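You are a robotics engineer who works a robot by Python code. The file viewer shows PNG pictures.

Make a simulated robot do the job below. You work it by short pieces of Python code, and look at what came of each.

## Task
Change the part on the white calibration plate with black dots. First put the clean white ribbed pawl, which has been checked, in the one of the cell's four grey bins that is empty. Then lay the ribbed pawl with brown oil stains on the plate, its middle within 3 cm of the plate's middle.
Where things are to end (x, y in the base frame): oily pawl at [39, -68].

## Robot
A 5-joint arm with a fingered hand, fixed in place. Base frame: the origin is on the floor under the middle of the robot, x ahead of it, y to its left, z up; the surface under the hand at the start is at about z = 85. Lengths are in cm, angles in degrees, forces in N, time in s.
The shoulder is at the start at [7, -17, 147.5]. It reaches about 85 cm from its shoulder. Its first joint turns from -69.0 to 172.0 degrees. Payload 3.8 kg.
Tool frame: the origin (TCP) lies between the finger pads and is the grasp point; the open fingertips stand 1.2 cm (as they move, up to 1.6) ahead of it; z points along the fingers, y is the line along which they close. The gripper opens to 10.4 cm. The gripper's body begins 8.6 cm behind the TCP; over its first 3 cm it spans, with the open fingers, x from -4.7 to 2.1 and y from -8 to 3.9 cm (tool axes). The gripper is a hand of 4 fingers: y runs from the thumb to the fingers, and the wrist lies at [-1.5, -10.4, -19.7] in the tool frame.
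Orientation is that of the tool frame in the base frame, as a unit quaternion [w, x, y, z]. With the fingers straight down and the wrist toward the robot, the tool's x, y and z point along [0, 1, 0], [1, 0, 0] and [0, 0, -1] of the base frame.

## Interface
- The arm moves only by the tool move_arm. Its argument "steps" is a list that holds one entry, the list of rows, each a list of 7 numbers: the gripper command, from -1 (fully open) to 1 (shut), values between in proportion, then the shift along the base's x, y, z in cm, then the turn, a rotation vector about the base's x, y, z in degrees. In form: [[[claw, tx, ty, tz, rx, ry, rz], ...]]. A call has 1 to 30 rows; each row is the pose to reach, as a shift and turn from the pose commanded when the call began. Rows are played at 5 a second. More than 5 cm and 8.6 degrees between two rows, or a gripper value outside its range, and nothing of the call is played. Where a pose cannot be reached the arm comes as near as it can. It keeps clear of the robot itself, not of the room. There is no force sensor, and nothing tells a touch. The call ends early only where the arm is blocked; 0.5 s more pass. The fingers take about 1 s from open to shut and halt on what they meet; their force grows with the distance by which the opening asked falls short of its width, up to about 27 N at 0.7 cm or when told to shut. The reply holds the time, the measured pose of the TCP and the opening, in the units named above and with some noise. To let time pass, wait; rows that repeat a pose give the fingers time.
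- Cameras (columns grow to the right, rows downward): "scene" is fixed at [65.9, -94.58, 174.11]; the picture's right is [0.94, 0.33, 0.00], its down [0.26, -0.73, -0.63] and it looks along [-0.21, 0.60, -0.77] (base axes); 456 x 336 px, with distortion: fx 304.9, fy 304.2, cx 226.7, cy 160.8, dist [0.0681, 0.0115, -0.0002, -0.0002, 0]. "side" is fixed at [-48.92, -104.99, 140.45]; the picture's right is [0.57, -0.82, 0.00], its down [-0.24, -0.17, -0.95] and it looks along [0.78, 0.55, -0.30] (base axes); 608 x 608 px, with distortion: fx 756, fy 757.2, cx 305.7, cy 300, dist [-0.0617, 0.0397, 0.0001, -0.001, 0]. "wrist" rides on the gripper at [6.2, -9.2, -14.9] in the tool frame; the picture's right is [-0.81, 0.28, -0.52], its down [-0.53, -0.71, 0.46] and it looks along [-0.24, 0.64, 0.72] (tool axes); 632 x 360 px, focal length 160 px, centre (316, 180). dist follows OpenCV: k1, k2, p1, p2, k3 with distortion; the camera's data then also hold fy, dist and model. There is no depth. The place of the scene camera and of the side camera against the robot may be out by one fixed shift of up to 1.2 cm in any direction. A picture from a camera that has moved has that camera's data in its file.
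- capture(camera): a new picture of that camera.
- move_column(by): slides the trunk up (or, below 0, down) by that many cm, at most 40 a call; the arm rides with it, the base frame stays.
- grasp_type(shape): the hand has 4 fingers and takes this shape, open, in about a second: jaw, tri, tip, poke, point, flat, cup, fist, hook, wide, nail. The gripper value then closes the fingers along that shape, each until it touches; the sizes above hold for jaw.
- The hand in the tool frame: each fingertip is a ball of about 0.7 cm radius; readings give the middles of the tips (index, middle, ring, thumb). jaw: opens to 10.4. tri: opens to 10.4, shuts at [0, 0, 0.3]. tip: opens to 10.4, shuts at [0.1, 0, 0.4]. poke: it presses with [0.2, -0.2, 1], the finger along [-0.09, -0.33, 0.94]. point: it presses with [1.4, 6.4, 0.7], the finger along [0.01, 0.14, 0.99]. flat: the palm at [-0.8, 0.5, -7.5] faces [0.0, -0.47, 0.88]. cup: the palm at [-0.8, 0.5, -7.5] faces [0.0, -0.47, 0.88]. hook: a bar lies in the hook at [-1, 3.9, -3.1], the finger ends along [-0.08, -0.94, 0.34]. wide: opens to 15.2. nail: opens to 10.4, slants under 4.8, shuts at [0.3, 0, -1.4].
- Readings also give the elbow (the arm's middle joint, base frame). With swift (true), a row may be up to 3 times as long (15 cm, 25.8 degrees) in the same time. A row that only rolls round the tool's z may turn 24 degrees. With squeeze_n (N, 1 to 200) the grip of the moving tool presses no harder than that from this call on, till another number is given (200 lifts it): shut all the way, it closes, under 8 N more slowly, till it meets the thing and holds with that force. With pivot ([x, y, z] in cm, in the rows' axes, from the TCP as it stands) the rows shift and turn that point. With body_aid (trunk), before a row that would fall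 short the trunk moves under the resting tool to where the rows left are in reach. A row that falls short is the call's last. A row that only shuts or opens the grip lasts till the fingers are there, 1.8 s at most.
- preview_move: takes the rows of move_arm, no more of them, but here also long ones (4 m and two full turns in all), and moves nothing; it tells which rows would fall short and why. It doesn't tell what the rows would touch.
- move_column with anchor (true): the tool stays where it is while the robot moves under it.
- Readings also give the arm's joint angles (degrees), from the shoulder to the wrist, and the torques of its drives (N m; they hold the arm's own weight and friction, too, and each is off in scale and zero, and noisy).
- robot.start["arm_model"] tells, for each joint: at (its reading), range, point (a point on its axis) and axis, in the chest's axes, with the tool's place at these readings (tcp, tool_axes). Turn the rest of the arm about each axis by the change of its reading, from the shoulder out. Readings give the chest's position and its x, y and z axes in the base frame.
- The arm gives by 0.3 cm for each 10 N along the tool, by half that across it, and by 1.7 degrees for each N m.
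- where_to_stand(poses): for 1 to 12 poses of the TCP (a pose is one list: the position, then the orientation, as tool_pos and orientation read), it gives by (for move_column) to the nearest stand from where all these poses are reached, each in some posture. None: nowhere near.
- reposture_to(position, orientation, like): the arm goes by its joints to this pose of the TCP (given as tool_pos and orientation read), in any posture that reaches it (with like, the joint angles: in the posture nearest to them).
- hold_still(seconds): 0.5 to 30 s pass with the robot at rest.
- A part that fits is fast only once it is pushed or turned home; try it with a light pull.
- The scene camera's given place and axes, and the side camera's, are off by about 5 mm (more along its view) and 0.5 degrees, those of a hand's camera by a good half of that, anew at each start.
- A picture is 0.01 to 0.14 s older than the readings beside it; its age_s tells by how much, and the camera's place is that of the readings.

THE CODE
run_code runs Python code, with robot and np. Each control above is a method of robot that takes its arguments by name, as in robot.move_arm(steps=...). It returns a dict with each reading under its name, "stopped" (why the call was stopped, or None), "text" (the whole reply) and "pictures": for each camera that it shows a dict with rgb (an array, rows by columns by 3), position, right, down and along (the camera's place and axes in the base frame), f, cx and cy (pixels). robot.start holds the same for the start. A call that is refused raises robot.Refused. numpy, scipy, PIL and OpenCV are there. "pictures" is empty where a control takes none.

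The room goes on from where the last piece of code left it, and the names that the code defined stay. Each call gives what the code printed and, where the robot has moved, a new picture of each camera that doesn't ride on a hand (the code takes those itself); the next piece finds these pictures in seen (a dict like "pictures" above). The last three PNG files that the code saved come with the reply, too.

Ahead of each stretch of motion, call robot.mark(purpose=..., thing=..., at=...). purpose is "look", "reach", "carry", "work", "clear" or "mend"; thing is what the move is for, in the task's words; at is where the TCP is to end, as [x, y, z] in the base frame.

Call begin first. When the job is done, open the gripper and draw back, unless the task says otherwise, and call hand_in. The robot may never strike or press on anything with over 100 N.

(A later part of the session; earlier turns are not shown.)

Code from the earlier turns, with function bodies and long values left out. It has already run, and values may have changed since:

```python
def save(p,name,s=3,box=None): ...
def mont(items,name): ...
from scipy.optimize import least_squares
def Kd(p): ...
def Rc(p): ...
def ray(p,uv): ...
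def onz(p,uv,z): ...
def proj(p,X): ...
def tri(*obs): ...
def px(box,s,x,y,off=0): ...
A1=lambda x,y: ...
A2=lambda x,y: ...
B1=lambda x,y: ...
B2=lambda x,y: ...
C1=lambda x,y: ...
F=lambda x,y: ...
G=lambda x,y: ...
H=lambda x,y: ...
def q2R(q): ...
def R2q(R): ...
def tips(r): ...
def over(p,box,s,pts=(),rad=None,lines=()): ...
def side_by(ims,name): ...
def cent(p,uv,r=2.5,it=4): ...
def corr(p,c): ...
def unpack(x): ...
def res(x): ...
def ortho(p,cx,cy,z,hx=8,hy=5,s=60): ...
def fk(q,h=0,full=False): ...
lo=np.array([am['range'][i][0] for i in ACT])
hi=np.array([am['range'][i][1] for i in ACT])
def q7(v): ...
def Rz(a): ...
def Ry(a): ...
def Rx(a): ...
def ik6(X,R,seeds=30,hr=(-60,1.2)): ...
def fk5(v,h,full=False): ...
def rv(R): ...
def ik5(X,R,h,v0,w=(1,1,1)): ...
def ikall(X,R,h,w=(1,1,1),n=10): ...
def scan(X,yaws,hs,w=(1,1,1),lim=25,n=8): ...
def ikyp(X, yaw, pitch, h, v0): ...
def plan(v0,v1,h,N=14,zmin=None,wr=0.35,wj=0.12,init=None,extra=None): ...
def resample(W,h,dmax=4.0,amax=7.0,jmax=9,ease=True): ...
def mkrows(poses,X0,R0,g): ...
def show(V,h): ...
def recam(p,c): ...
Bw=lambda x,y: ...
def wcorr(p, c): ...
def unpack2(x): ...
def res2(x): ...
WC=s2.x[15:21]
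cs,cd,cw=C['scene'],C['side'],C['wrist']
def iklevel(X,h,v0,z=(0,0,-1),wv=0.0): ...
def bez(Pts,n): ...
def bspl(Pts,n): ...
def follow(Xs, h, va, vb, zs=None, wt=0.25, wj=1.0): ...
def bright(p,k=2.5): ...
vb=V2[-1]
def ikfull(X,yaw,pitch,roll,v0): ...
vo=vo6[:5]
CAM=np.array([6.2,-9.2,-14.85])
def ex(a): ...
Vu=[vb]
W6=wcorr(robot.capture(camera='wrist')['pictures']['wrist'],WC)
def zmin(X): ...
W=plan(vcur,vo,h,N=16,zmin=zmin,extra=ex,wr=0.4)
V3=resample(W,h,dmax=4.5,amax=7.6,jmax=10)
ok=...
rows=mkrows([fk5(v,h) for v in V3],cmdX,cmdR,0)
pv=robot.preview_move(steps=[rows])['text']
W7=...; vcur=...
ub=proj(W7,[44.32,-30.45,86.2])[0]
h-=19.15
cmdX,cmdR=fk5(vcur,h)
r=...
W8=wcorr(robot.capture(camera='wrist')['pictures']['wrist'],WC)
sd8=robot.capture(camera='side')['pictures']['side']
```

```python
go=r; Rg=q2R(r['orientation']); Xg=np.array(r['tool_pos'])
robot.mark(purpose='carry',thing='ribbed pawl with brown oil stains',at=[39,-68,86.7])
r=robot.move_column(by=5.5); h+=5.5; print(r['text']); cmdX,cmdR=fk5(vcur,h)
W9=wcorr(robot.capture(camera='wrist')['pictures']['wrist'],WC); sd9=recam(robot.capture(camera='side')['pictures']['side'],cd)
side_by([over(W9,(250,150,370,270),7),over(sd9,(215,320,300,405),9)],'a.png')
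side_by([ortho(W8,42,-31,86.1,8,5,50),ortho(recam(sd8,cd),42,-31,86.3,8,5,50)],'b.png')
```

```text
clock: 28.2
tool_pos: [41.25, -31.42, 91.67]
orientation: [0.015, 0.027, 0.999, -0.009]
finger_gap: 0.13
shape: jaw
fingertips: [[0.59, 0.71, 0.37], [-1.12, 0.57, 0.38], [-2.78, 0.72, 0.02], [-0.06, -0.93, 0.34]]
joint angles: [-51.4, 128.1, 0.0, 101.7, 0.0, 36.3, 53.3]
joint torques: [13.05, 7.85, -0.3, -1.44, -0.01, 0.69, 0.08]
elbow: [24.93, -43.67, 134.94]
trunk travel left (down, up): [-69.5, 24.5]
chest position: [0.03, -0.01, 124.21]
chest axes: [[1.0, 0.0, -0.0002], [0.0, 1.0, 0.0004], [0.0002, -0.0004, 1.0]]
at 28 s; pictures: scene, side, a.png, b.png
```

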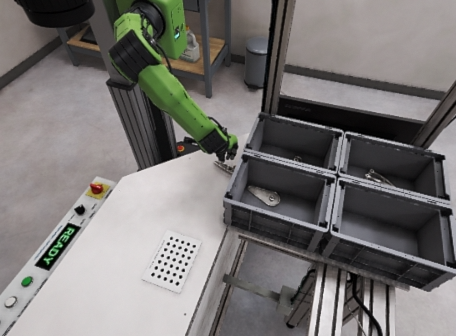

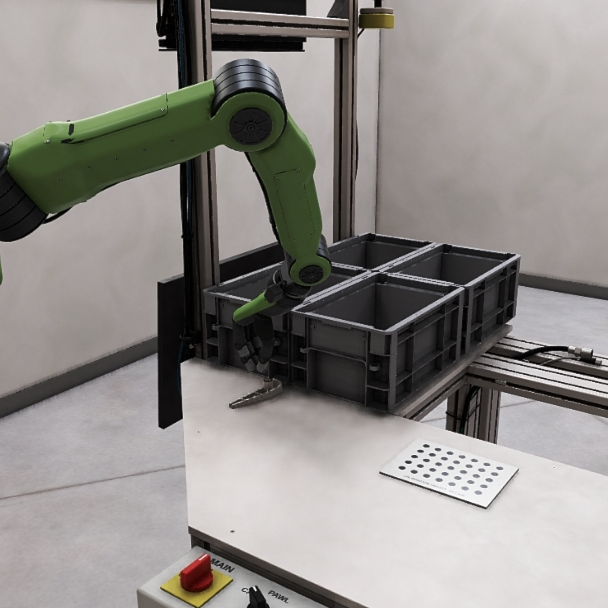

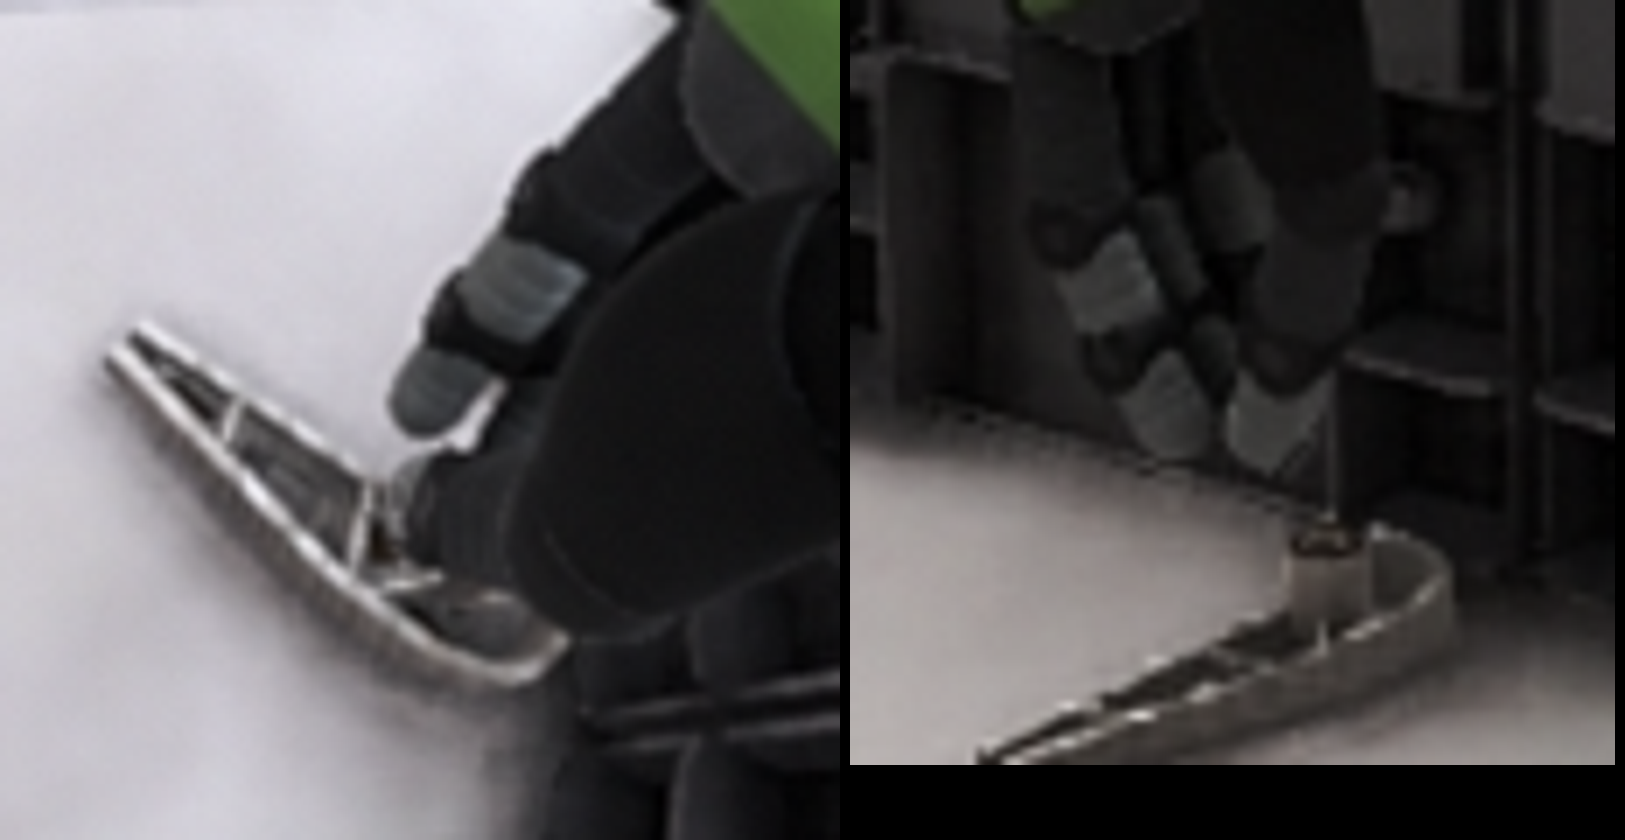

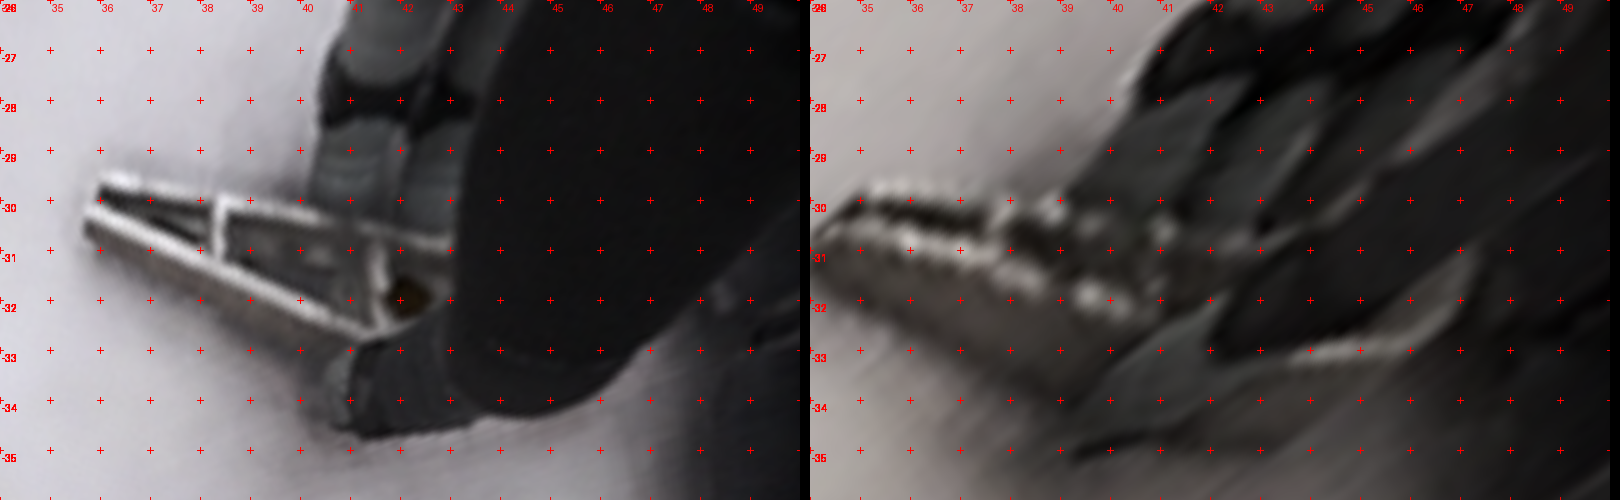

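```python
sc9=recam(robot.capture(camera='scene')['pictures']['scene'],cs)
side_by([ortho(W9,42,-31,86.1,8,5,50),ortho(sd9,42,-31,86.1,8,5,50)],'a.png')
side_by([ortho(W9,42,-31,86.5,8,5,50),ortho(sd9,42,-31,86.5,8,5,50)],'b.png')
Wc=lambda x,y:px((250,150),7,x,y); Sc=lambda x,y:px((215,320),9,x,y,850)
side_by([over(bright(sd9,1.6),(220,365,300,420),14), over(bright(recam(sd8,cd),1.8),(240,365,290,420),12,tips(go),0.7)],'c.png')
print(W9['position'])
```

```text
[ 34.06318685 -39.74718979 106.44834008]
at 28 s; pictures: a.png, b.png, c.png
```

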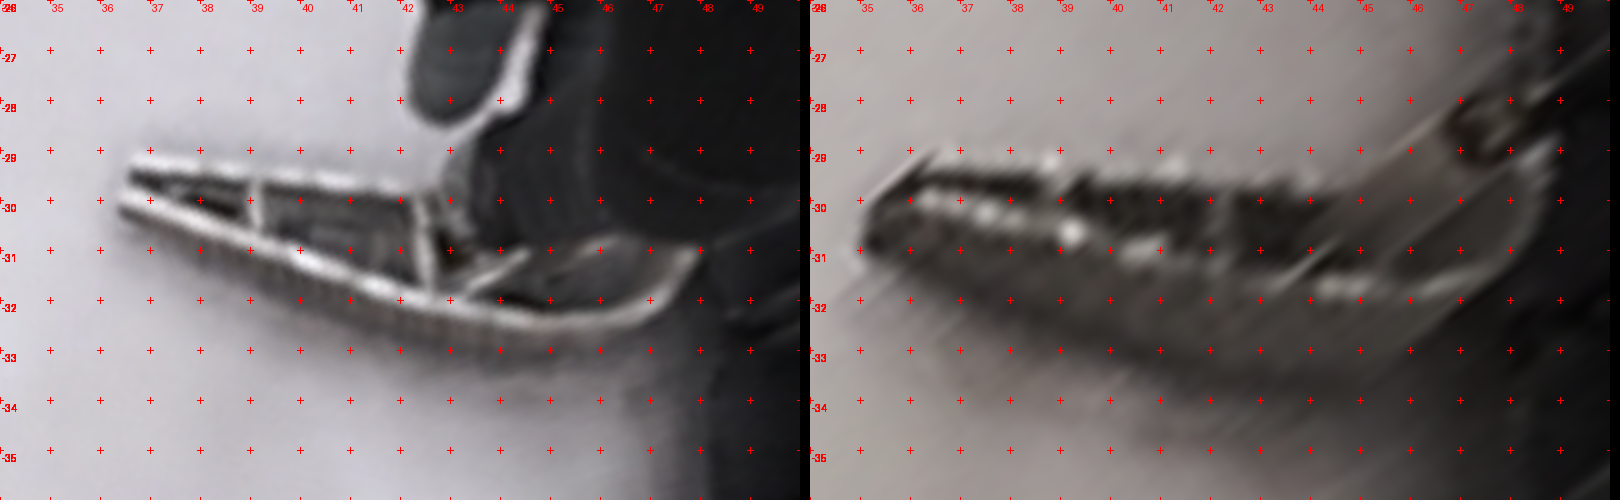

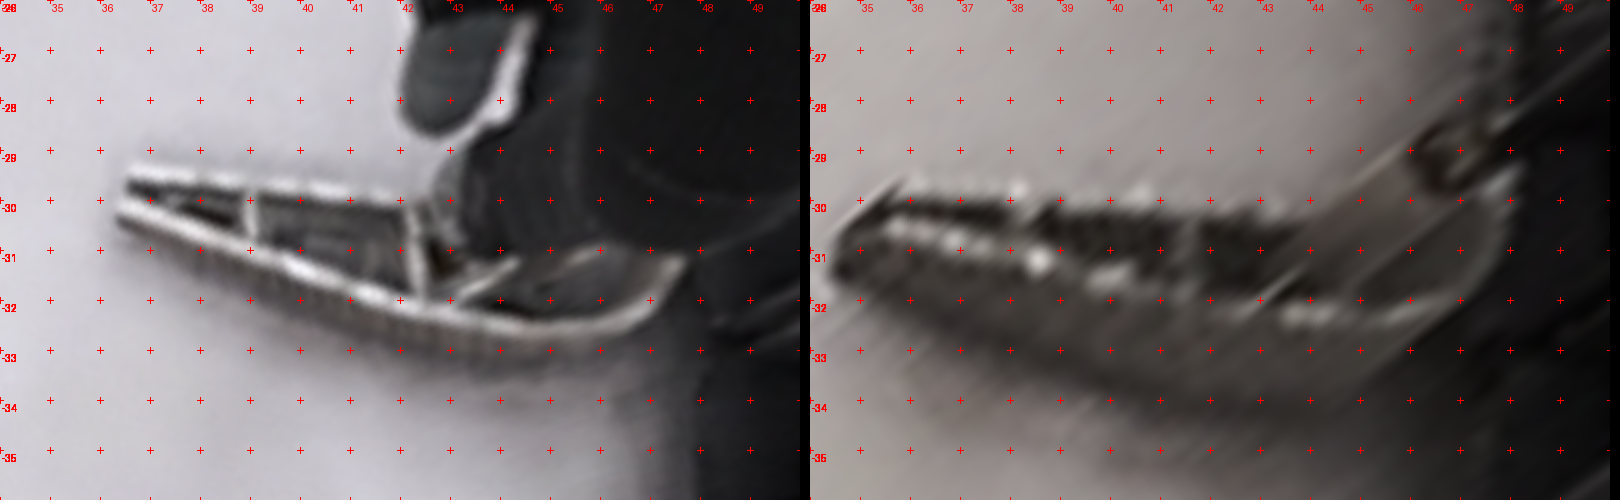

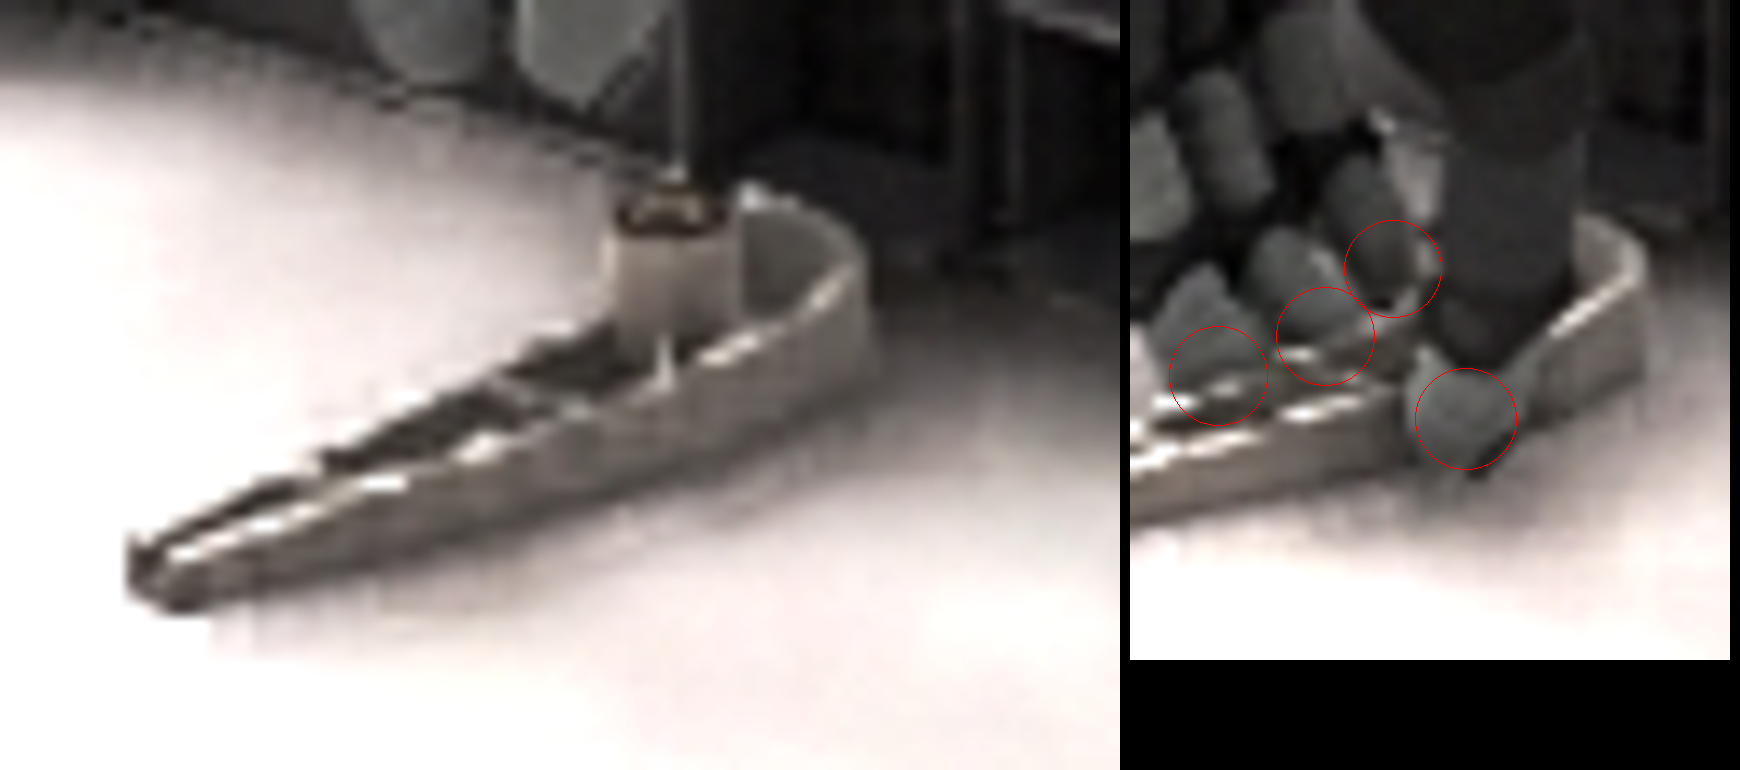

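```python
robot.mark(purpose='mend',thing='ribbed pawl with brown oil stains',at=[42.5,-30.9,86.4])
r=robot.grasp_type(shape='tri'); print(r['text']); print(tips(r).round(2))
W10=wcorr(robot.capture(camera='wrist')['pictures']['wrist'],WC); sd10=recam(robot.capture(camera='side')['pictures']['side'],cd)
side_by([ortho(W10,42,-31,86.15,8,5,50),over(bright(sd10,1.6),(205,290,315,420),6,tips(r),0.7)],'a.png')
save(bright(W10,1.2),'w.png',2.5)
```

```text
clock: 29.1
tool_pos: [41.26, -31.41, 91.72]
orientation: [0.017, 0.027, 0.999, -0.01]
finger_gap: 9.64
shape: tri
fingertips: [[0.8, 4.99, 0.44], [-0.92, 5.71, 0.33], [-2.45, -0.94, -5.15], [-0.04, -5.7, 0.23]]
joint angles: [-51.3, 128.1, 0.0, 101.7, 0.0, 36.4, 53.3]
joint torques: [12.64, 7.31, -0.25, -1.02, -0.03, 0.57, 0.04]
elbow: [24.93, -43.67, 134.94]
trunk travel left (down, up): [-69.5, 24.5]
chest position: [-0.0, 0.01, 124.22]
chest axes: [[1.0, 0.0, 0.0], [0.0, 1.0, 0.0003], [0.0, -0.0003, 1.0]]
[[ 40.75 -26.39  91.16]
 [ 42.5  -25.77  91.31]
 [ 43.48 -32.37  96.97]
 [ 41.   -37.11  91.6 ]]
at 30 s; pictures: scene, side, a.png, w.png
```

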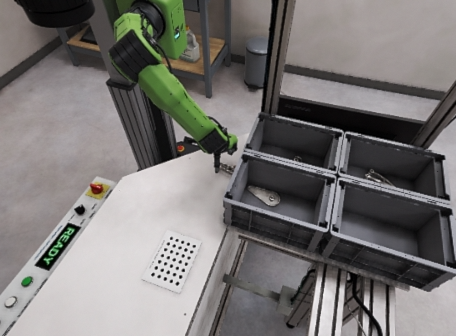

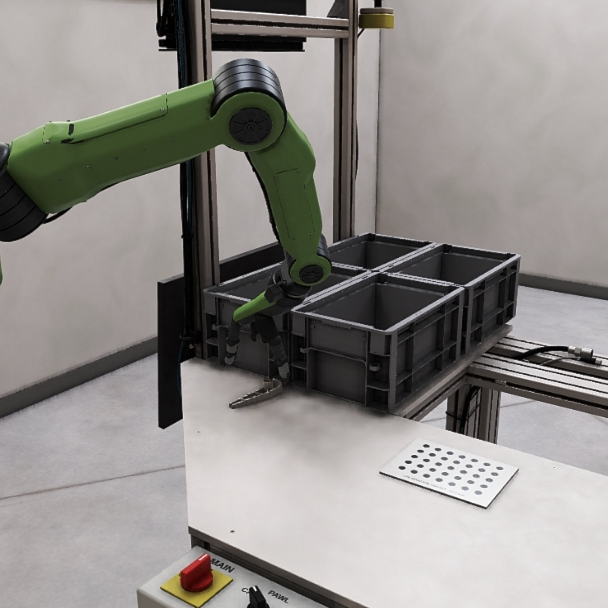

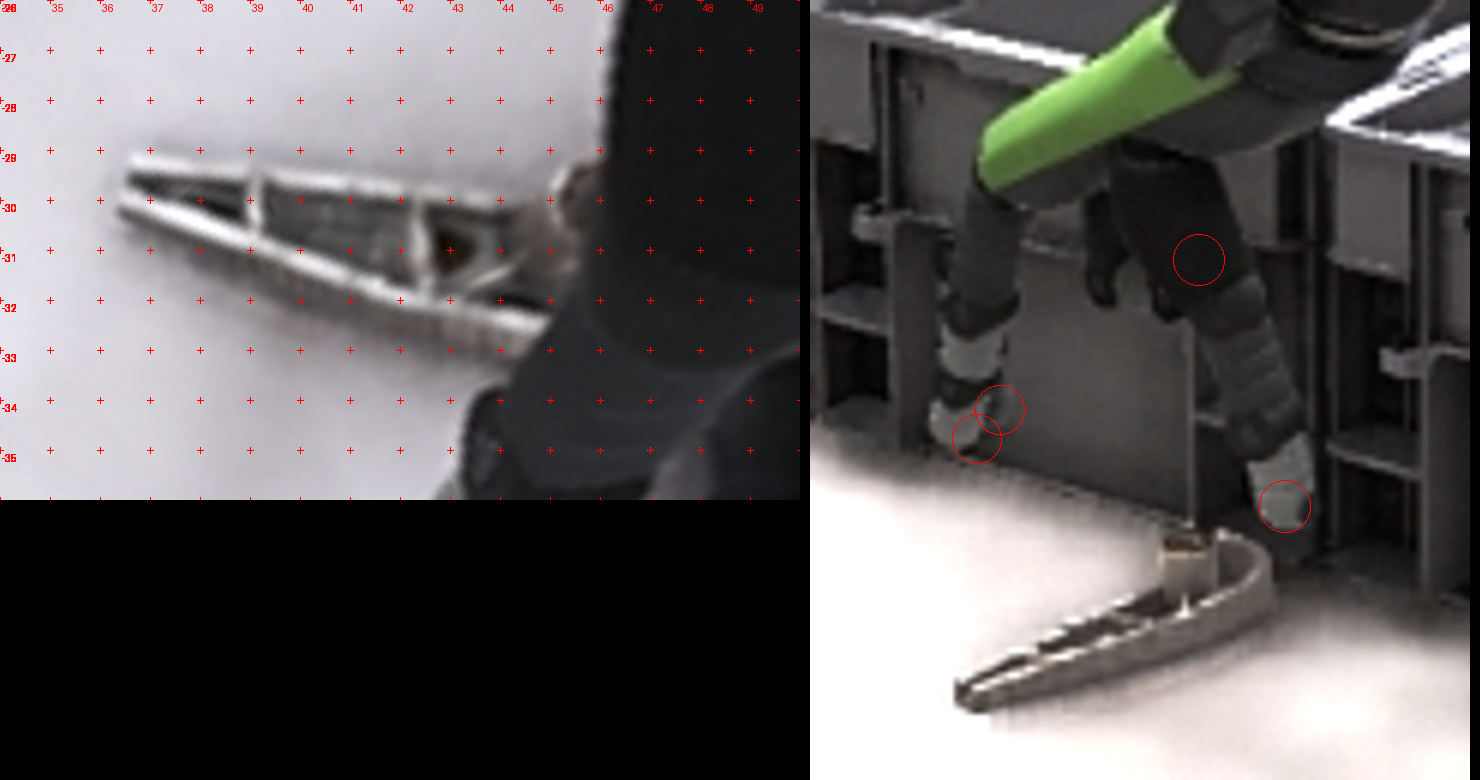

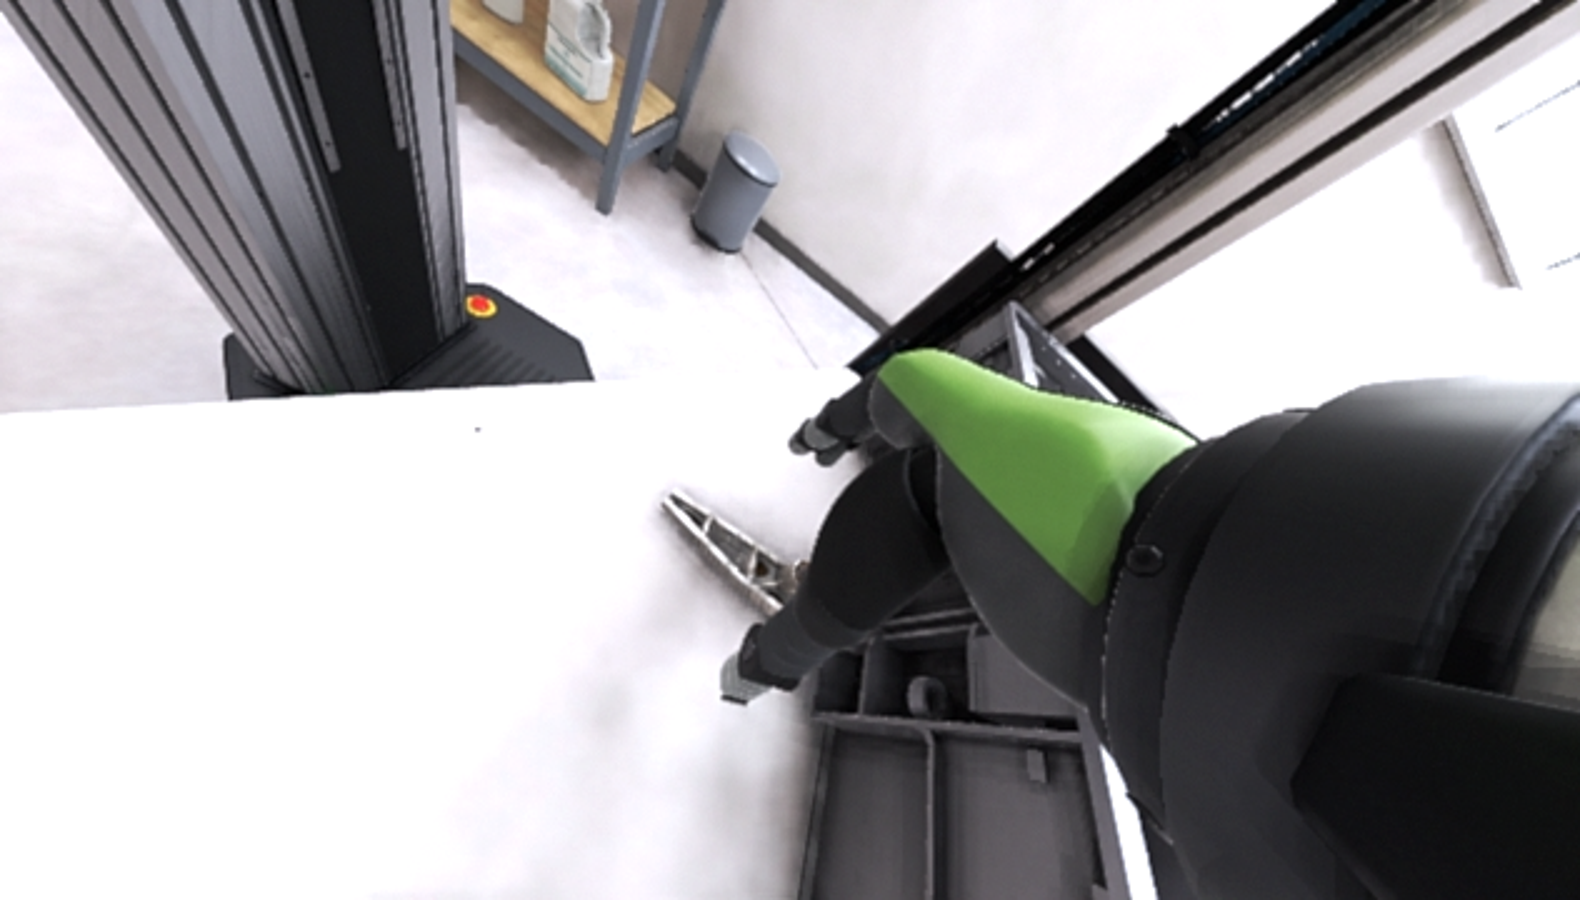

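```python
print('rib foot',onz(W10,H(813,715),85.2),onz(W7,H(712,708),85.2),tri((W10,H(813,715)),(W7,H(712,708))))
print('rim',onz(W10,H(1100,745),99.8),onz(W10,H(1135,890),99.8),onz(W7,H(820,655),99.8),onz(W7,H(782,890),99.8))
Xo2=np.array([42.65,-30.95,86.42])
v6,c=ikfull(Xo2,81,-4,0,np.r_[vcur,-28]); print(v6,c)
X,R=fk5(v6[:5],v6[5]); print((X+np.array([[0.8,1.9,0.42],[-0.9,1.9,0.4],[0,-1.9,0.28],[-4.7,3.9,-8.6],[-4.7,3.9,-11.6],[-5.5,-7.5,-16]])@R.T).round(2))
Vm=[vcur+(v6[:5]-vcur)*t for t in (0.25,0.7,1.0)]
rows=mkrows([fk5(v,h) for v in Vm],cmdX,cmdR,[-0.7,-0.3,-0.05]); print(np.round(rows,2))
print(robot.preview_move(steps=[rows])['text'])
```

```text
rib foot [ 48.91957749 -36.66670127  85.2       ] [ 48.8982701  -36.80506783  85.2       ] (array([ 48.81, -36.76,  85.38]), [0.07, 0.07])
rim [ 48.08808311 -36.98249369  99.8       ] [ 48.34023868 -39.692265    99.8       ] [ 48.03717041 -33.96494623  99.8       ] [ 48.29956873 -43.23122022  99.8       ]
[-47.56740257 126.11303087 103.76897071  32.716208    57.76395939
 -30.33591977] 4.292830033878009e-26
[[ 42.19 -28.95  85.95]
 [ 43.86 -29.22  86.08]
 [ 42.37 -32.83  86.14]
 [ 47.3  -27.74  95.33]
 [ 47.09 -27.7   98.32]
 [ 45.79 -39.04 102.76]]
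[[-0.7   0.34  0.11  0.38  0.15 -0.53 -1.5 ]
 [-0.3   0.95  0.31  1.08  0.49 -1.47 -4.19]
 [-0.05  1.35  0.45  1.56  0.79 -2.09 -5.98]]
every row is in reach
fingertips at the last pose, as now bent (base frame): [[42.7, -25.1, 93.0], [44.4, -25.2, 93.1], [44.5, -31.9, 99.1], [41.7, -36.8, 93.3]]
at 32 s; pictures: scene, side
```

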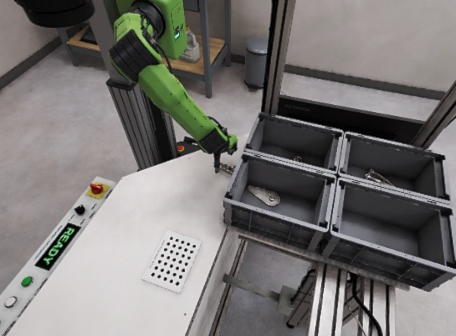

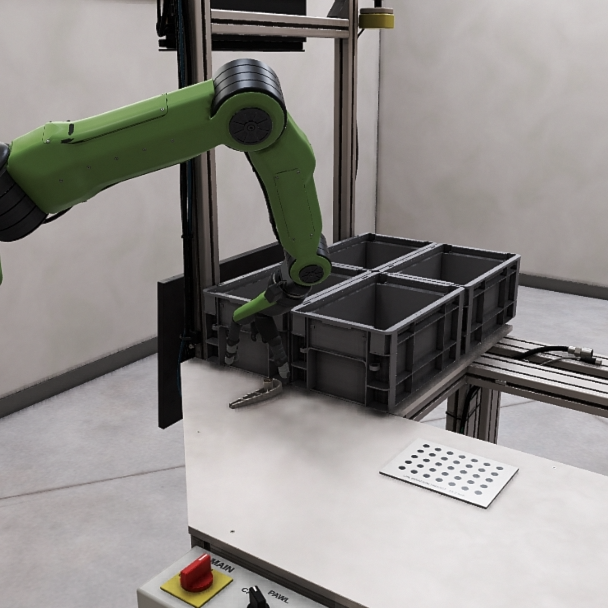

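```python
Xo2=np.array([42.6,-30.95,86.40])
v6,c=ikfull(Xo2,81,-2.5,0,np.r_[vcur,-28]); print(v6,c)
Vm=[vcur+(v6[:5]-vcur)*t for t in (0.25,0.7,1.0)]
rows=mkrows([fk5(v,h) for v in Vm],cmdX,cmdR,[-0.7,-0.3,0.0])
r=robot.move_arm(steps=[rows]); print(r['text']); vcur=Vm[-1]; cmdX,cmdR=fk5(vcur,h); print(cmdX); print(tips(r).round(2))
W11=wcorr(robot.capture(camera='wrist')['pictures']['wrist'],WC); sd11=recam(robot.capture(camera='side')['pictures']['side'],cd)
side_by([ortho(W11,42,-31,86.15,8,5,50),over(bright(sd11,1.6),(225,320,305,400),10,tips(r),0.7)],'a.png')
```

```text
[-47.63187495 126.92164725 102.92279286  34.54509037  59.1805494
 -30.68629887] 2.6191839478034114e-27
clock: 34.7
tool_pos: [42.54, -30.81, 93.61]
orientation: [0.022, 0.08, 0.997, -0.002]
finger_gap: 5.7
shape: tri
fingertips: [[0.83, 3.51, 0.42], [-0.95, 3.48, 0.43], [-2.4, -0.71, -5.48], [0.01, -3.64, 0.29]]
joint angles: [-47.7, 127.0, 0.0, 103.1, 0.0, 34.2, 59.3]
joint torques: [12.82, 7.29, -0.12, -1.54, -0.01, 0.58, 0.06]
elbow: [23.98, -44.09, 136.0]
joints allow a turn about the tool's z of: [0.0, 0.0]
trunk travel left (down, up): [-69.5, 24.5]
chest position: [0.02, 0.03, 124.22]
chest axes: [[1.0, 0.0, -0.0001], [0.0, 1.0, 0.0001], [0.0001, -0.0001, 1.0]]
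[ 42.6        -30.95        93.83629887]
[[ 42.3  -27.22  93.15]
 [ 44.05 -27.53  93.22]
 [ 44.56 -31.85  99.19]
 [ 41.96 -34.4   93.32]]
at 35 s; pictures: scene, side, a.png
```

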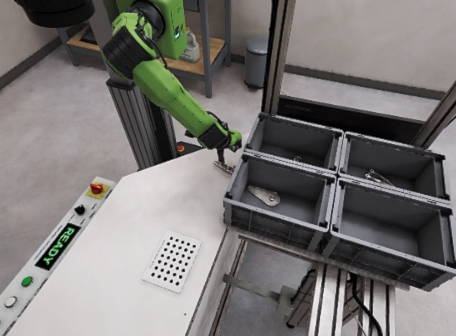

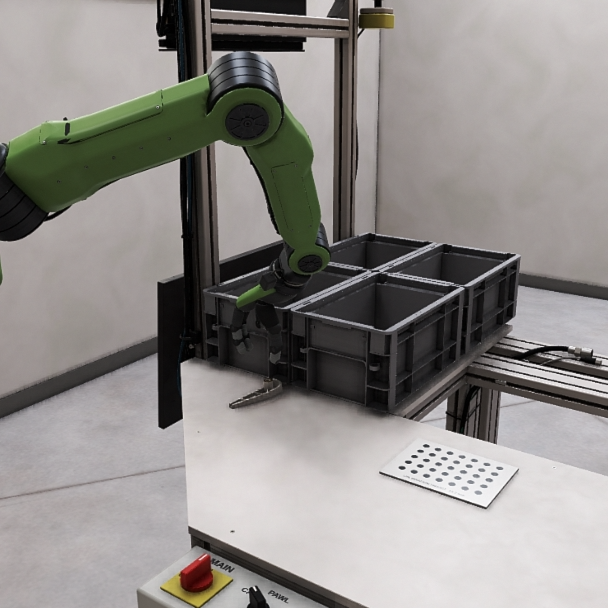

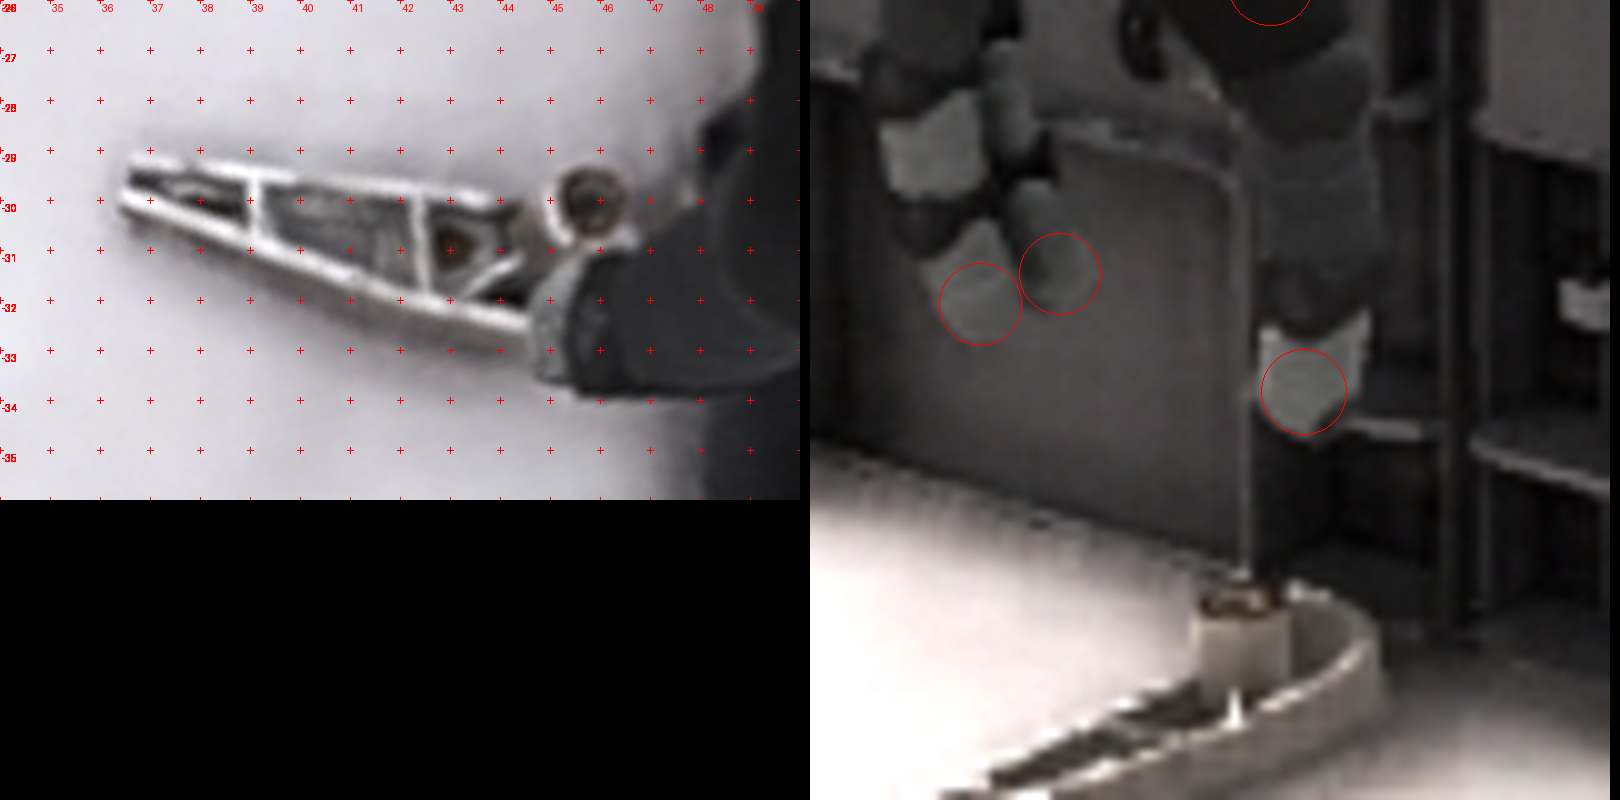

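```python
r=robot.move_column(by=-7.2); h-=7.2; print(r['text']); print(tips(r).round(2)); cmdX,cmdR=fk5(vcur,h)
if not r['stopped']:
    r=robot.move_arm(steps=[[[1,0,0,0,0,0,0]]],squeeze_n=6); print(r['text']); print(tips(r).round(2))
W12=wcorr(robot.capture(camera='wrist')['pictures']['wrist'],WC); sd12=recam(robot.capture(camera='side')['pictures']['side'],cd)
side_by([over(W12,(250,150,370,270),7),over(bright(sd12,1.6),(220,355,300,425),11,tips(r)[[0,1,3]],0.7)],'a.png')
side_by([ortho(W12,42,-31,86.15,8,5,50),ortho(W11,42,-31,86.15,8,5,50)],'b.png')
```

```text
clock: 36.1
tool_pos: [42.5, -30.64, 86.58]
orientation: [0.022, 0.08, 0.997, -0.002]
finger_gap: 5.19
shape: tri
fingertips: [[0.9, 3.33, 0.45], [-0.92, 3.33, 0.44], [-2.4, -0.71, -5.48], [0.03, -3.47, 0.33]]
joint angles: [-47.6, 127.0, 0.0, 103.3, 0.0, 34.1, 59.2]
joint torques: [11.74, 7.3, -0.26, -1.01, -0.01, 0.33, 0.02]
elbow: [24.23, -43.96, 128.36]
trunk travel left (down, up): [-62.3, 31.7]
chest position: [-0.01, -0.01, 117.23]
chest axes: [[1.0, 0.0, 0.0002], [0.0, 1.0, -0.0001], [-0.0002, 0.0001, 1.0]]
[[ 42.16 -27.21  86.09]
 [ 43.96 -27.5   86.18]
 [ 44.52 -31.68  92.16]
 [ 41.93 -34.06  86.25]]
clock: 38.0
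tool_pos: [42.51, -30.68, 86.57]
orientation: [0.022, 0.08, 0.997, -0.002]
finger_gap: 2.19
shape: tri
fingertips: [[0.86, 1.62, 0.45], [-0.9, 1.59, 0.48], [-2.37, -0.69, -5.89], [0.01, -1.98, 0.29]]
joint angles: [-47.6, 126.9, 0.0, 103.2, 0.0, 34.1, 59.2]
joint torques: [12.15, 7.7, -0.19, -1.28, -0.03, 0.4, 0.03]
elbow: [24.23, -43.96, 128.36]
joints allow a turn about the tool's z of: [0.0, 0.0]
trunk travel left (down, up): [-62.3, 31.7]
chest position: [-0.0, -0.04, 117.23]
chest axes: [[1.0, 0.0, 0.0001], [0.0, 1.0, 0.0001], [-0.0001, -0.0001, 1.0]]
[[ 41.94 -28.95  86.08]
 [ 43.67 -29.26  86.13]
 [ 44.48 -31.69  92.56]
 [ 42.2  -32.64  86.28]]
at 38 s; pictures: scene, side, a.png, b.png
```

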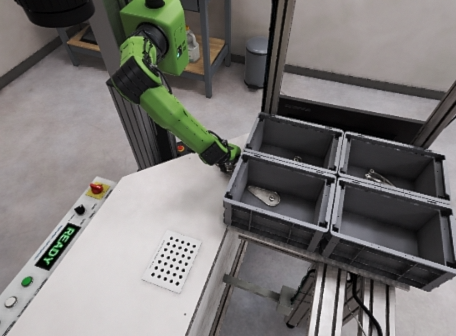

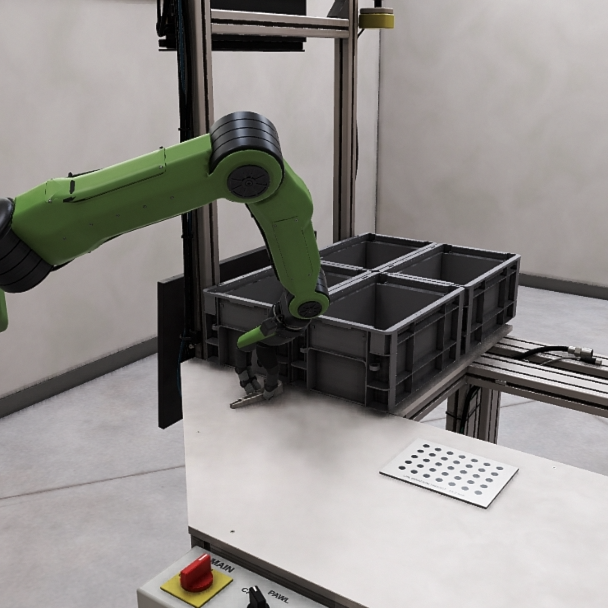

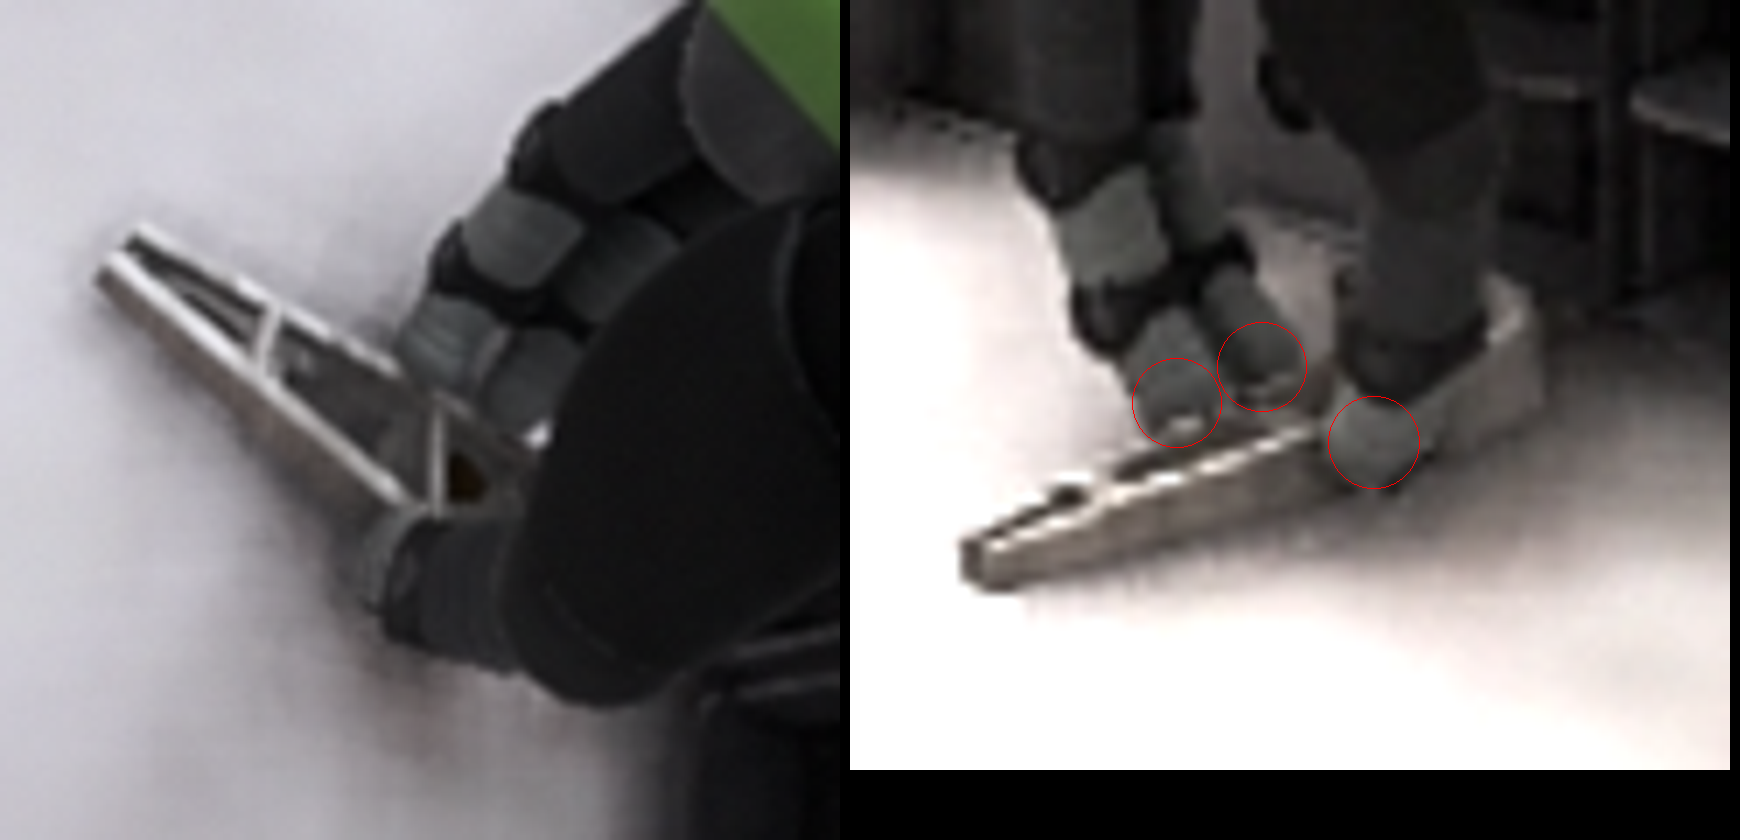

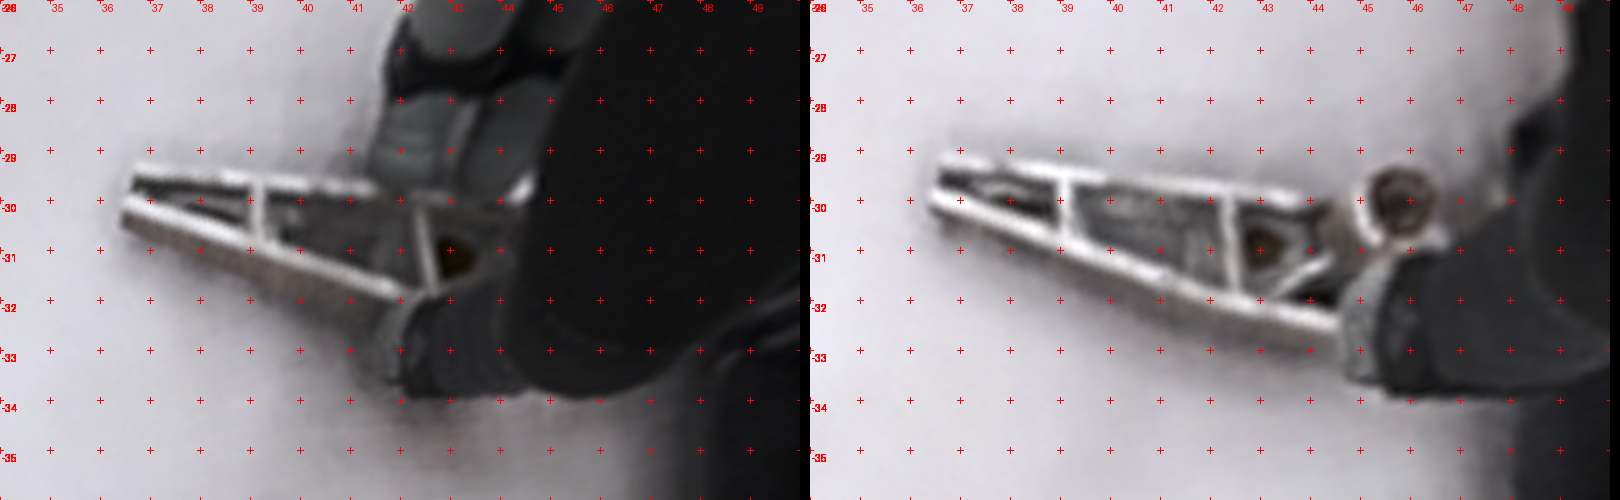

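```python
Rg=cmdR.copy(); zt=Rg.T@np.array([0,0,-1.])   # 'down' in the tool frame while the pawl lies flat
def ikflat(X,h,v0,wv=0.0,wt=57):
    def f(v):
        x,r=fk5(v,h); return np.r_[(x-X)*10,(r@zt-[0,0,-1])*wt,wv*(v-v0)]
    s=least_squares(f,np.clip(v0,lo+1e-3,hi-1e-3),bounds=(lo,hi),max_nfev=100); return s.x,s.cost
print(h,cmdX)
for hh in (h,h-2,h-4,h-6,h+2):
  for z in (86.8,89.5):
    v,c=ikflat(np.array([39,-67.8,z]),hh,np.array([-53,101,48,45,101.])); X,R,p=fk5(v,hh,True); print(round(hh,1),z,v.round(1),round(c,3),'yaw',np.degrees(np.arctan2(R[1,1],R[0,1])).round(1),p[2].round(0),p[3].round(0))
for X in ([42.6,-30.95,86.4],[42.6,-30.95,87.5],[42.3,-31.2,88.5],[41.8,-31.8,89.5],[40,-35,90],[38,-42,90],[38,-50,90],[38.5,-58,90]):
    v,c=ikflat(np.array(X),h,vcur if X[1]>-45 else v); X,R,p=fk5(v,h,True); print(X.round(1),v.round(1),round(c,3),'yaw',np.degrees(np.arctan2(R[1,1],R[0,1])).round(1))
```

```text
-30.45 [ 42.6        -30.95        86.63629887]
-30.4 86.8 [-52.1 101.4  47.7  49.6  87.9] 0.0 yaw 15.1 [ 14. -50. 119.] [ 29. -71. 107.]
-30.4 89.5 [-51.8 103.1  43.   58.2  84.5] 0.0 yaw 21.5 [ 15. -50. 120.] [ 30. -72. 109.]
-32.5 86.8 [-51.9 102.6  44.2  56.1  85.2] 0.0 yaw 20.0 [ 15. -50. 117.] [ 29. -72. 107.]
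-32.5 89.5 [-51.6 104.3  39.7  63.8  82.7] 0.0 yaw 25.4 [ 15. -50. 118.] [ 30. -73. 109.]
-34.5 86.8 [-51.7 103.9  40.8  61.9  83.2] 0.0 yaw 24.1 [ 15. -50. 116.] [ 30. -73. 107.]
-34.5 89.5 [-51.4 105.5  36.5  68.9  81.4] 0.0 yaw 28.5 [ 16. -50. 116.] [ 30. -73. 109.]
-36.5 86.8 [-51.5 105.1  37.6  67.2  81.8] 0.0 yaw 27.5 [ 16. -50. 114.] [ 30. -73. 107.]
-36.5 89.5 [-51.2 106.7  33.4  73.5  80.6] 0.0 yaw 31.0 [ 16. -50. 115.] [ 30. -74. 109.]
-28.4 86.8 [-52.4 100.3  51.4  42.2  91.5] 0.0 yaw 9.1 [ 14. -50. 120.] [ 29. -70. 107.]
-28.4 89.5 [-52.  101.8  46.4  51.9  86.9] 0.0 yaw 16.9 [ 14. -50. 121.] [ 29. -71. 109.]
[ 42.6 -30.9  86.4] [-47.6 126.3 103.5  32.9  60.3] 0.0 yaw 79.1
[ 42.6 -30.9  87.5] [-48.  129.4 100.7  40.4  54.8] 0.0 yaw 88.2
[ 42.3 -31.2  88.5] [-51.5 136.1  94.3  54.1  41.2] 0.175 yaw 107.6
[ 41.9 -31.8  89.5] [-51.4 135.1  91.8  59.7  40.4] 6.584 yaw 108.8
[ 40.2 -35.   89.9] [-53.8 130.   83.8  71.7  38.1] 57.482 yaw 108.1
[ 38.3 -42.1  89.8] [-58.4 123.   69.1  85.5  35. ] 114.833 yaw 103.7
[ 38.2 -50.1  89.9] [-63.6 120.4  53.   92.2  31.1] 42.364 yaw 100.4
[ 38.5 -58.   90. ] [-60.  113.2  45.8  83.   45.6] 0.0 yaw 76.3
at 38 s; pictures: none, as the robot has not moved
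```

```python
Vl=[]; v=vcur
for X in ([42.6,-30.95,86.39],[42.6,-30.95,86.39],[42.58,-30.96,86.8],[42.5,-31.0,87.5],[42.25,-31.2,88.3],[41.85,-31.6,89.0],[41.6,-31.9,89.35]):
    X=np.array(X)
    def f(w_):
        x,R=fk5(w_,h); e=rv(R@Rg.T); return np.r_[(x-X)*30,e*[1,1.3,1.5]]
    v=least_squares(f,v,bounds=(lo,hi)).x; Vl.append(v); x,R=fk5(v,h)
    print(x.round(2),v.round(1),rv(R@Rg.T).round(1),(x+np.array([[-4.7,3.9,-8.6],[-4.7,3.9,-11.6],[-5,0,1.3],[6,0,1.3]])@R.T)[:,[0,2]].round(1).tolist())
rows=mkrows([fk5(v,h) for v in Vl],cmdX,cmdR,1)
print(robot.preview_move(steps=[rows])['text'])
```

```text
[ 42.6  -30.95  86.39] [-47.9 127.1 103.2  33.7  59. ] [-0.5 -0.2 -0.1] [[47.5, 95.2], [47.3, 98.2], [47.6, 85.3], [36.7, 84.8]]
[ 42.6  -30.95  86.39] [-47.9 127.1 103.2  33.7  59. ] [-0.5 -0.2 -0.1] [[47.5, 95.2], [47.3, 98.2], [47.6, 85.3], [36.7, 84.8]]
[ 42.58 -30.96  86.8 ] [-47.5 126.7 102.7  35.2  59.3] [0.4 0.1 0.1] [[47.5, 95.6], [47.4, 98.6], [47.6, 85.7], [36.7, 85.3]]
[ 42.51 -31.    87.5 ] [-46.7 126.1 101.8  38.   59.6] [2.  0.7 0.3] [[47.5, 96.3], [47.4, 99.3], [47.5, 86.3], [36.6, 86.0]]
[ 42.27 -31.19  88.29] [-46.  125.  100.3  41.9  59.9] [4.2 1.5 0.7] [[47.3, 97.2], [47.3, 100.2], [47.2, 87.0], [36.4, 87.0]]
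[ 41.88 -31.59  88.99] [-45.5 123.6  98.4  46.4  59.9] [6.7 2.6 1.1] [[47.1, 97.9], [47.1, 100.9], [46.8, 87.6], [35.9, 87.8]]
[ 41.63 -31.89  89.33] [-45.3 122.8  97.2  48.9  59.9] [8.1 3.1 1.4] [[46.9, 98.2], [47.0, 101.2], [46.6, 87.9], [35.7, 88.2]]
every row is in reach
fingertips at the last pose, as now bent (base frame): [[40.9, -30.0, 89.1], [42.7, -30.3, 89.0], [43.9, -33.6, 95.0], [41.3, -33.7, 88.7]]
at 38 s; pictures: scene, side
```

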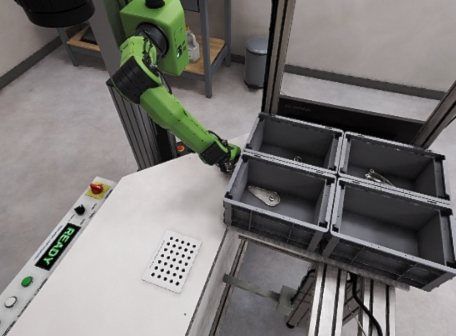

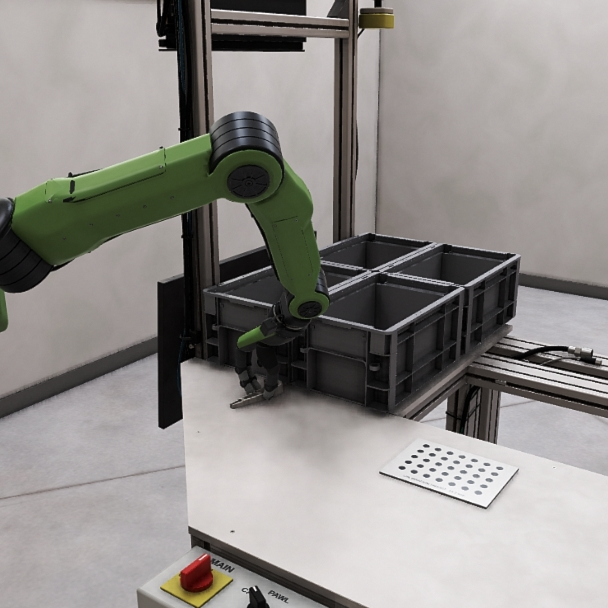

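```python
robot.mark(purpose='carry',thing='ribbed pawl with brown oil stains',at=[39,-67.8,86.8])
r=robot.move_arm(steps=[rows]); print(r['text']); vcur=Vl[-1]; cmdX,cmdR=fk5(vcur,h); print(tips(r).round(2))
W13=wcorr(robot.capture(camera='wrist')['pictures']['wrist'],WC); sd13=recam(robot.capture(camera='side')['pictures']['side'],cd)
side_by([over(W13,(250,150,370,270),7),over(bright(sd13,1.6),(220,355,300,425),11)],'a.png')
```

```text
clock: 39.9
tool_pos: [41.61, -31.77, 89.18]
orientation: [-0.011, 0.068, 0.995, 0.067]
finger_gap: 0.05
shape: tri
fingertips: [[0.97, 0.62, 0.43], [-0.94, 0.55, 0.33], [-2.59, -0.75, -5.57], [-0.01, -0.92, 0.28]]
joint angles: [-45.4, 122.8, 0.0, 97.7, 0.0, 48.3, 59.8]
joint torques: [11.38, 9.8, -0.28, -1.68, -0.01, 0.73, 0.09]
elbow: [22.26, -45.64, 127.74]
joints allow a turn about the tool's z of: [0.0, 0.0]
trunk travel left (down, up): [-62.3, 31.7]
chest position: [0.01, -0.06, 117.23]
chest axes: [[1.0, 0.0, 0.0], [0.0, 1.0, 0.0003], [0.0, -0.0003, 1.0]]
[[ 40.73 -30.97  88.87]
 [ 42.61 -31.31  88.9 ]
 [ 44.14 -33.6   94.52]
 [ 41.49 -32.64  88.78]]
at 40 s; pictures: scene, side, a.png
```

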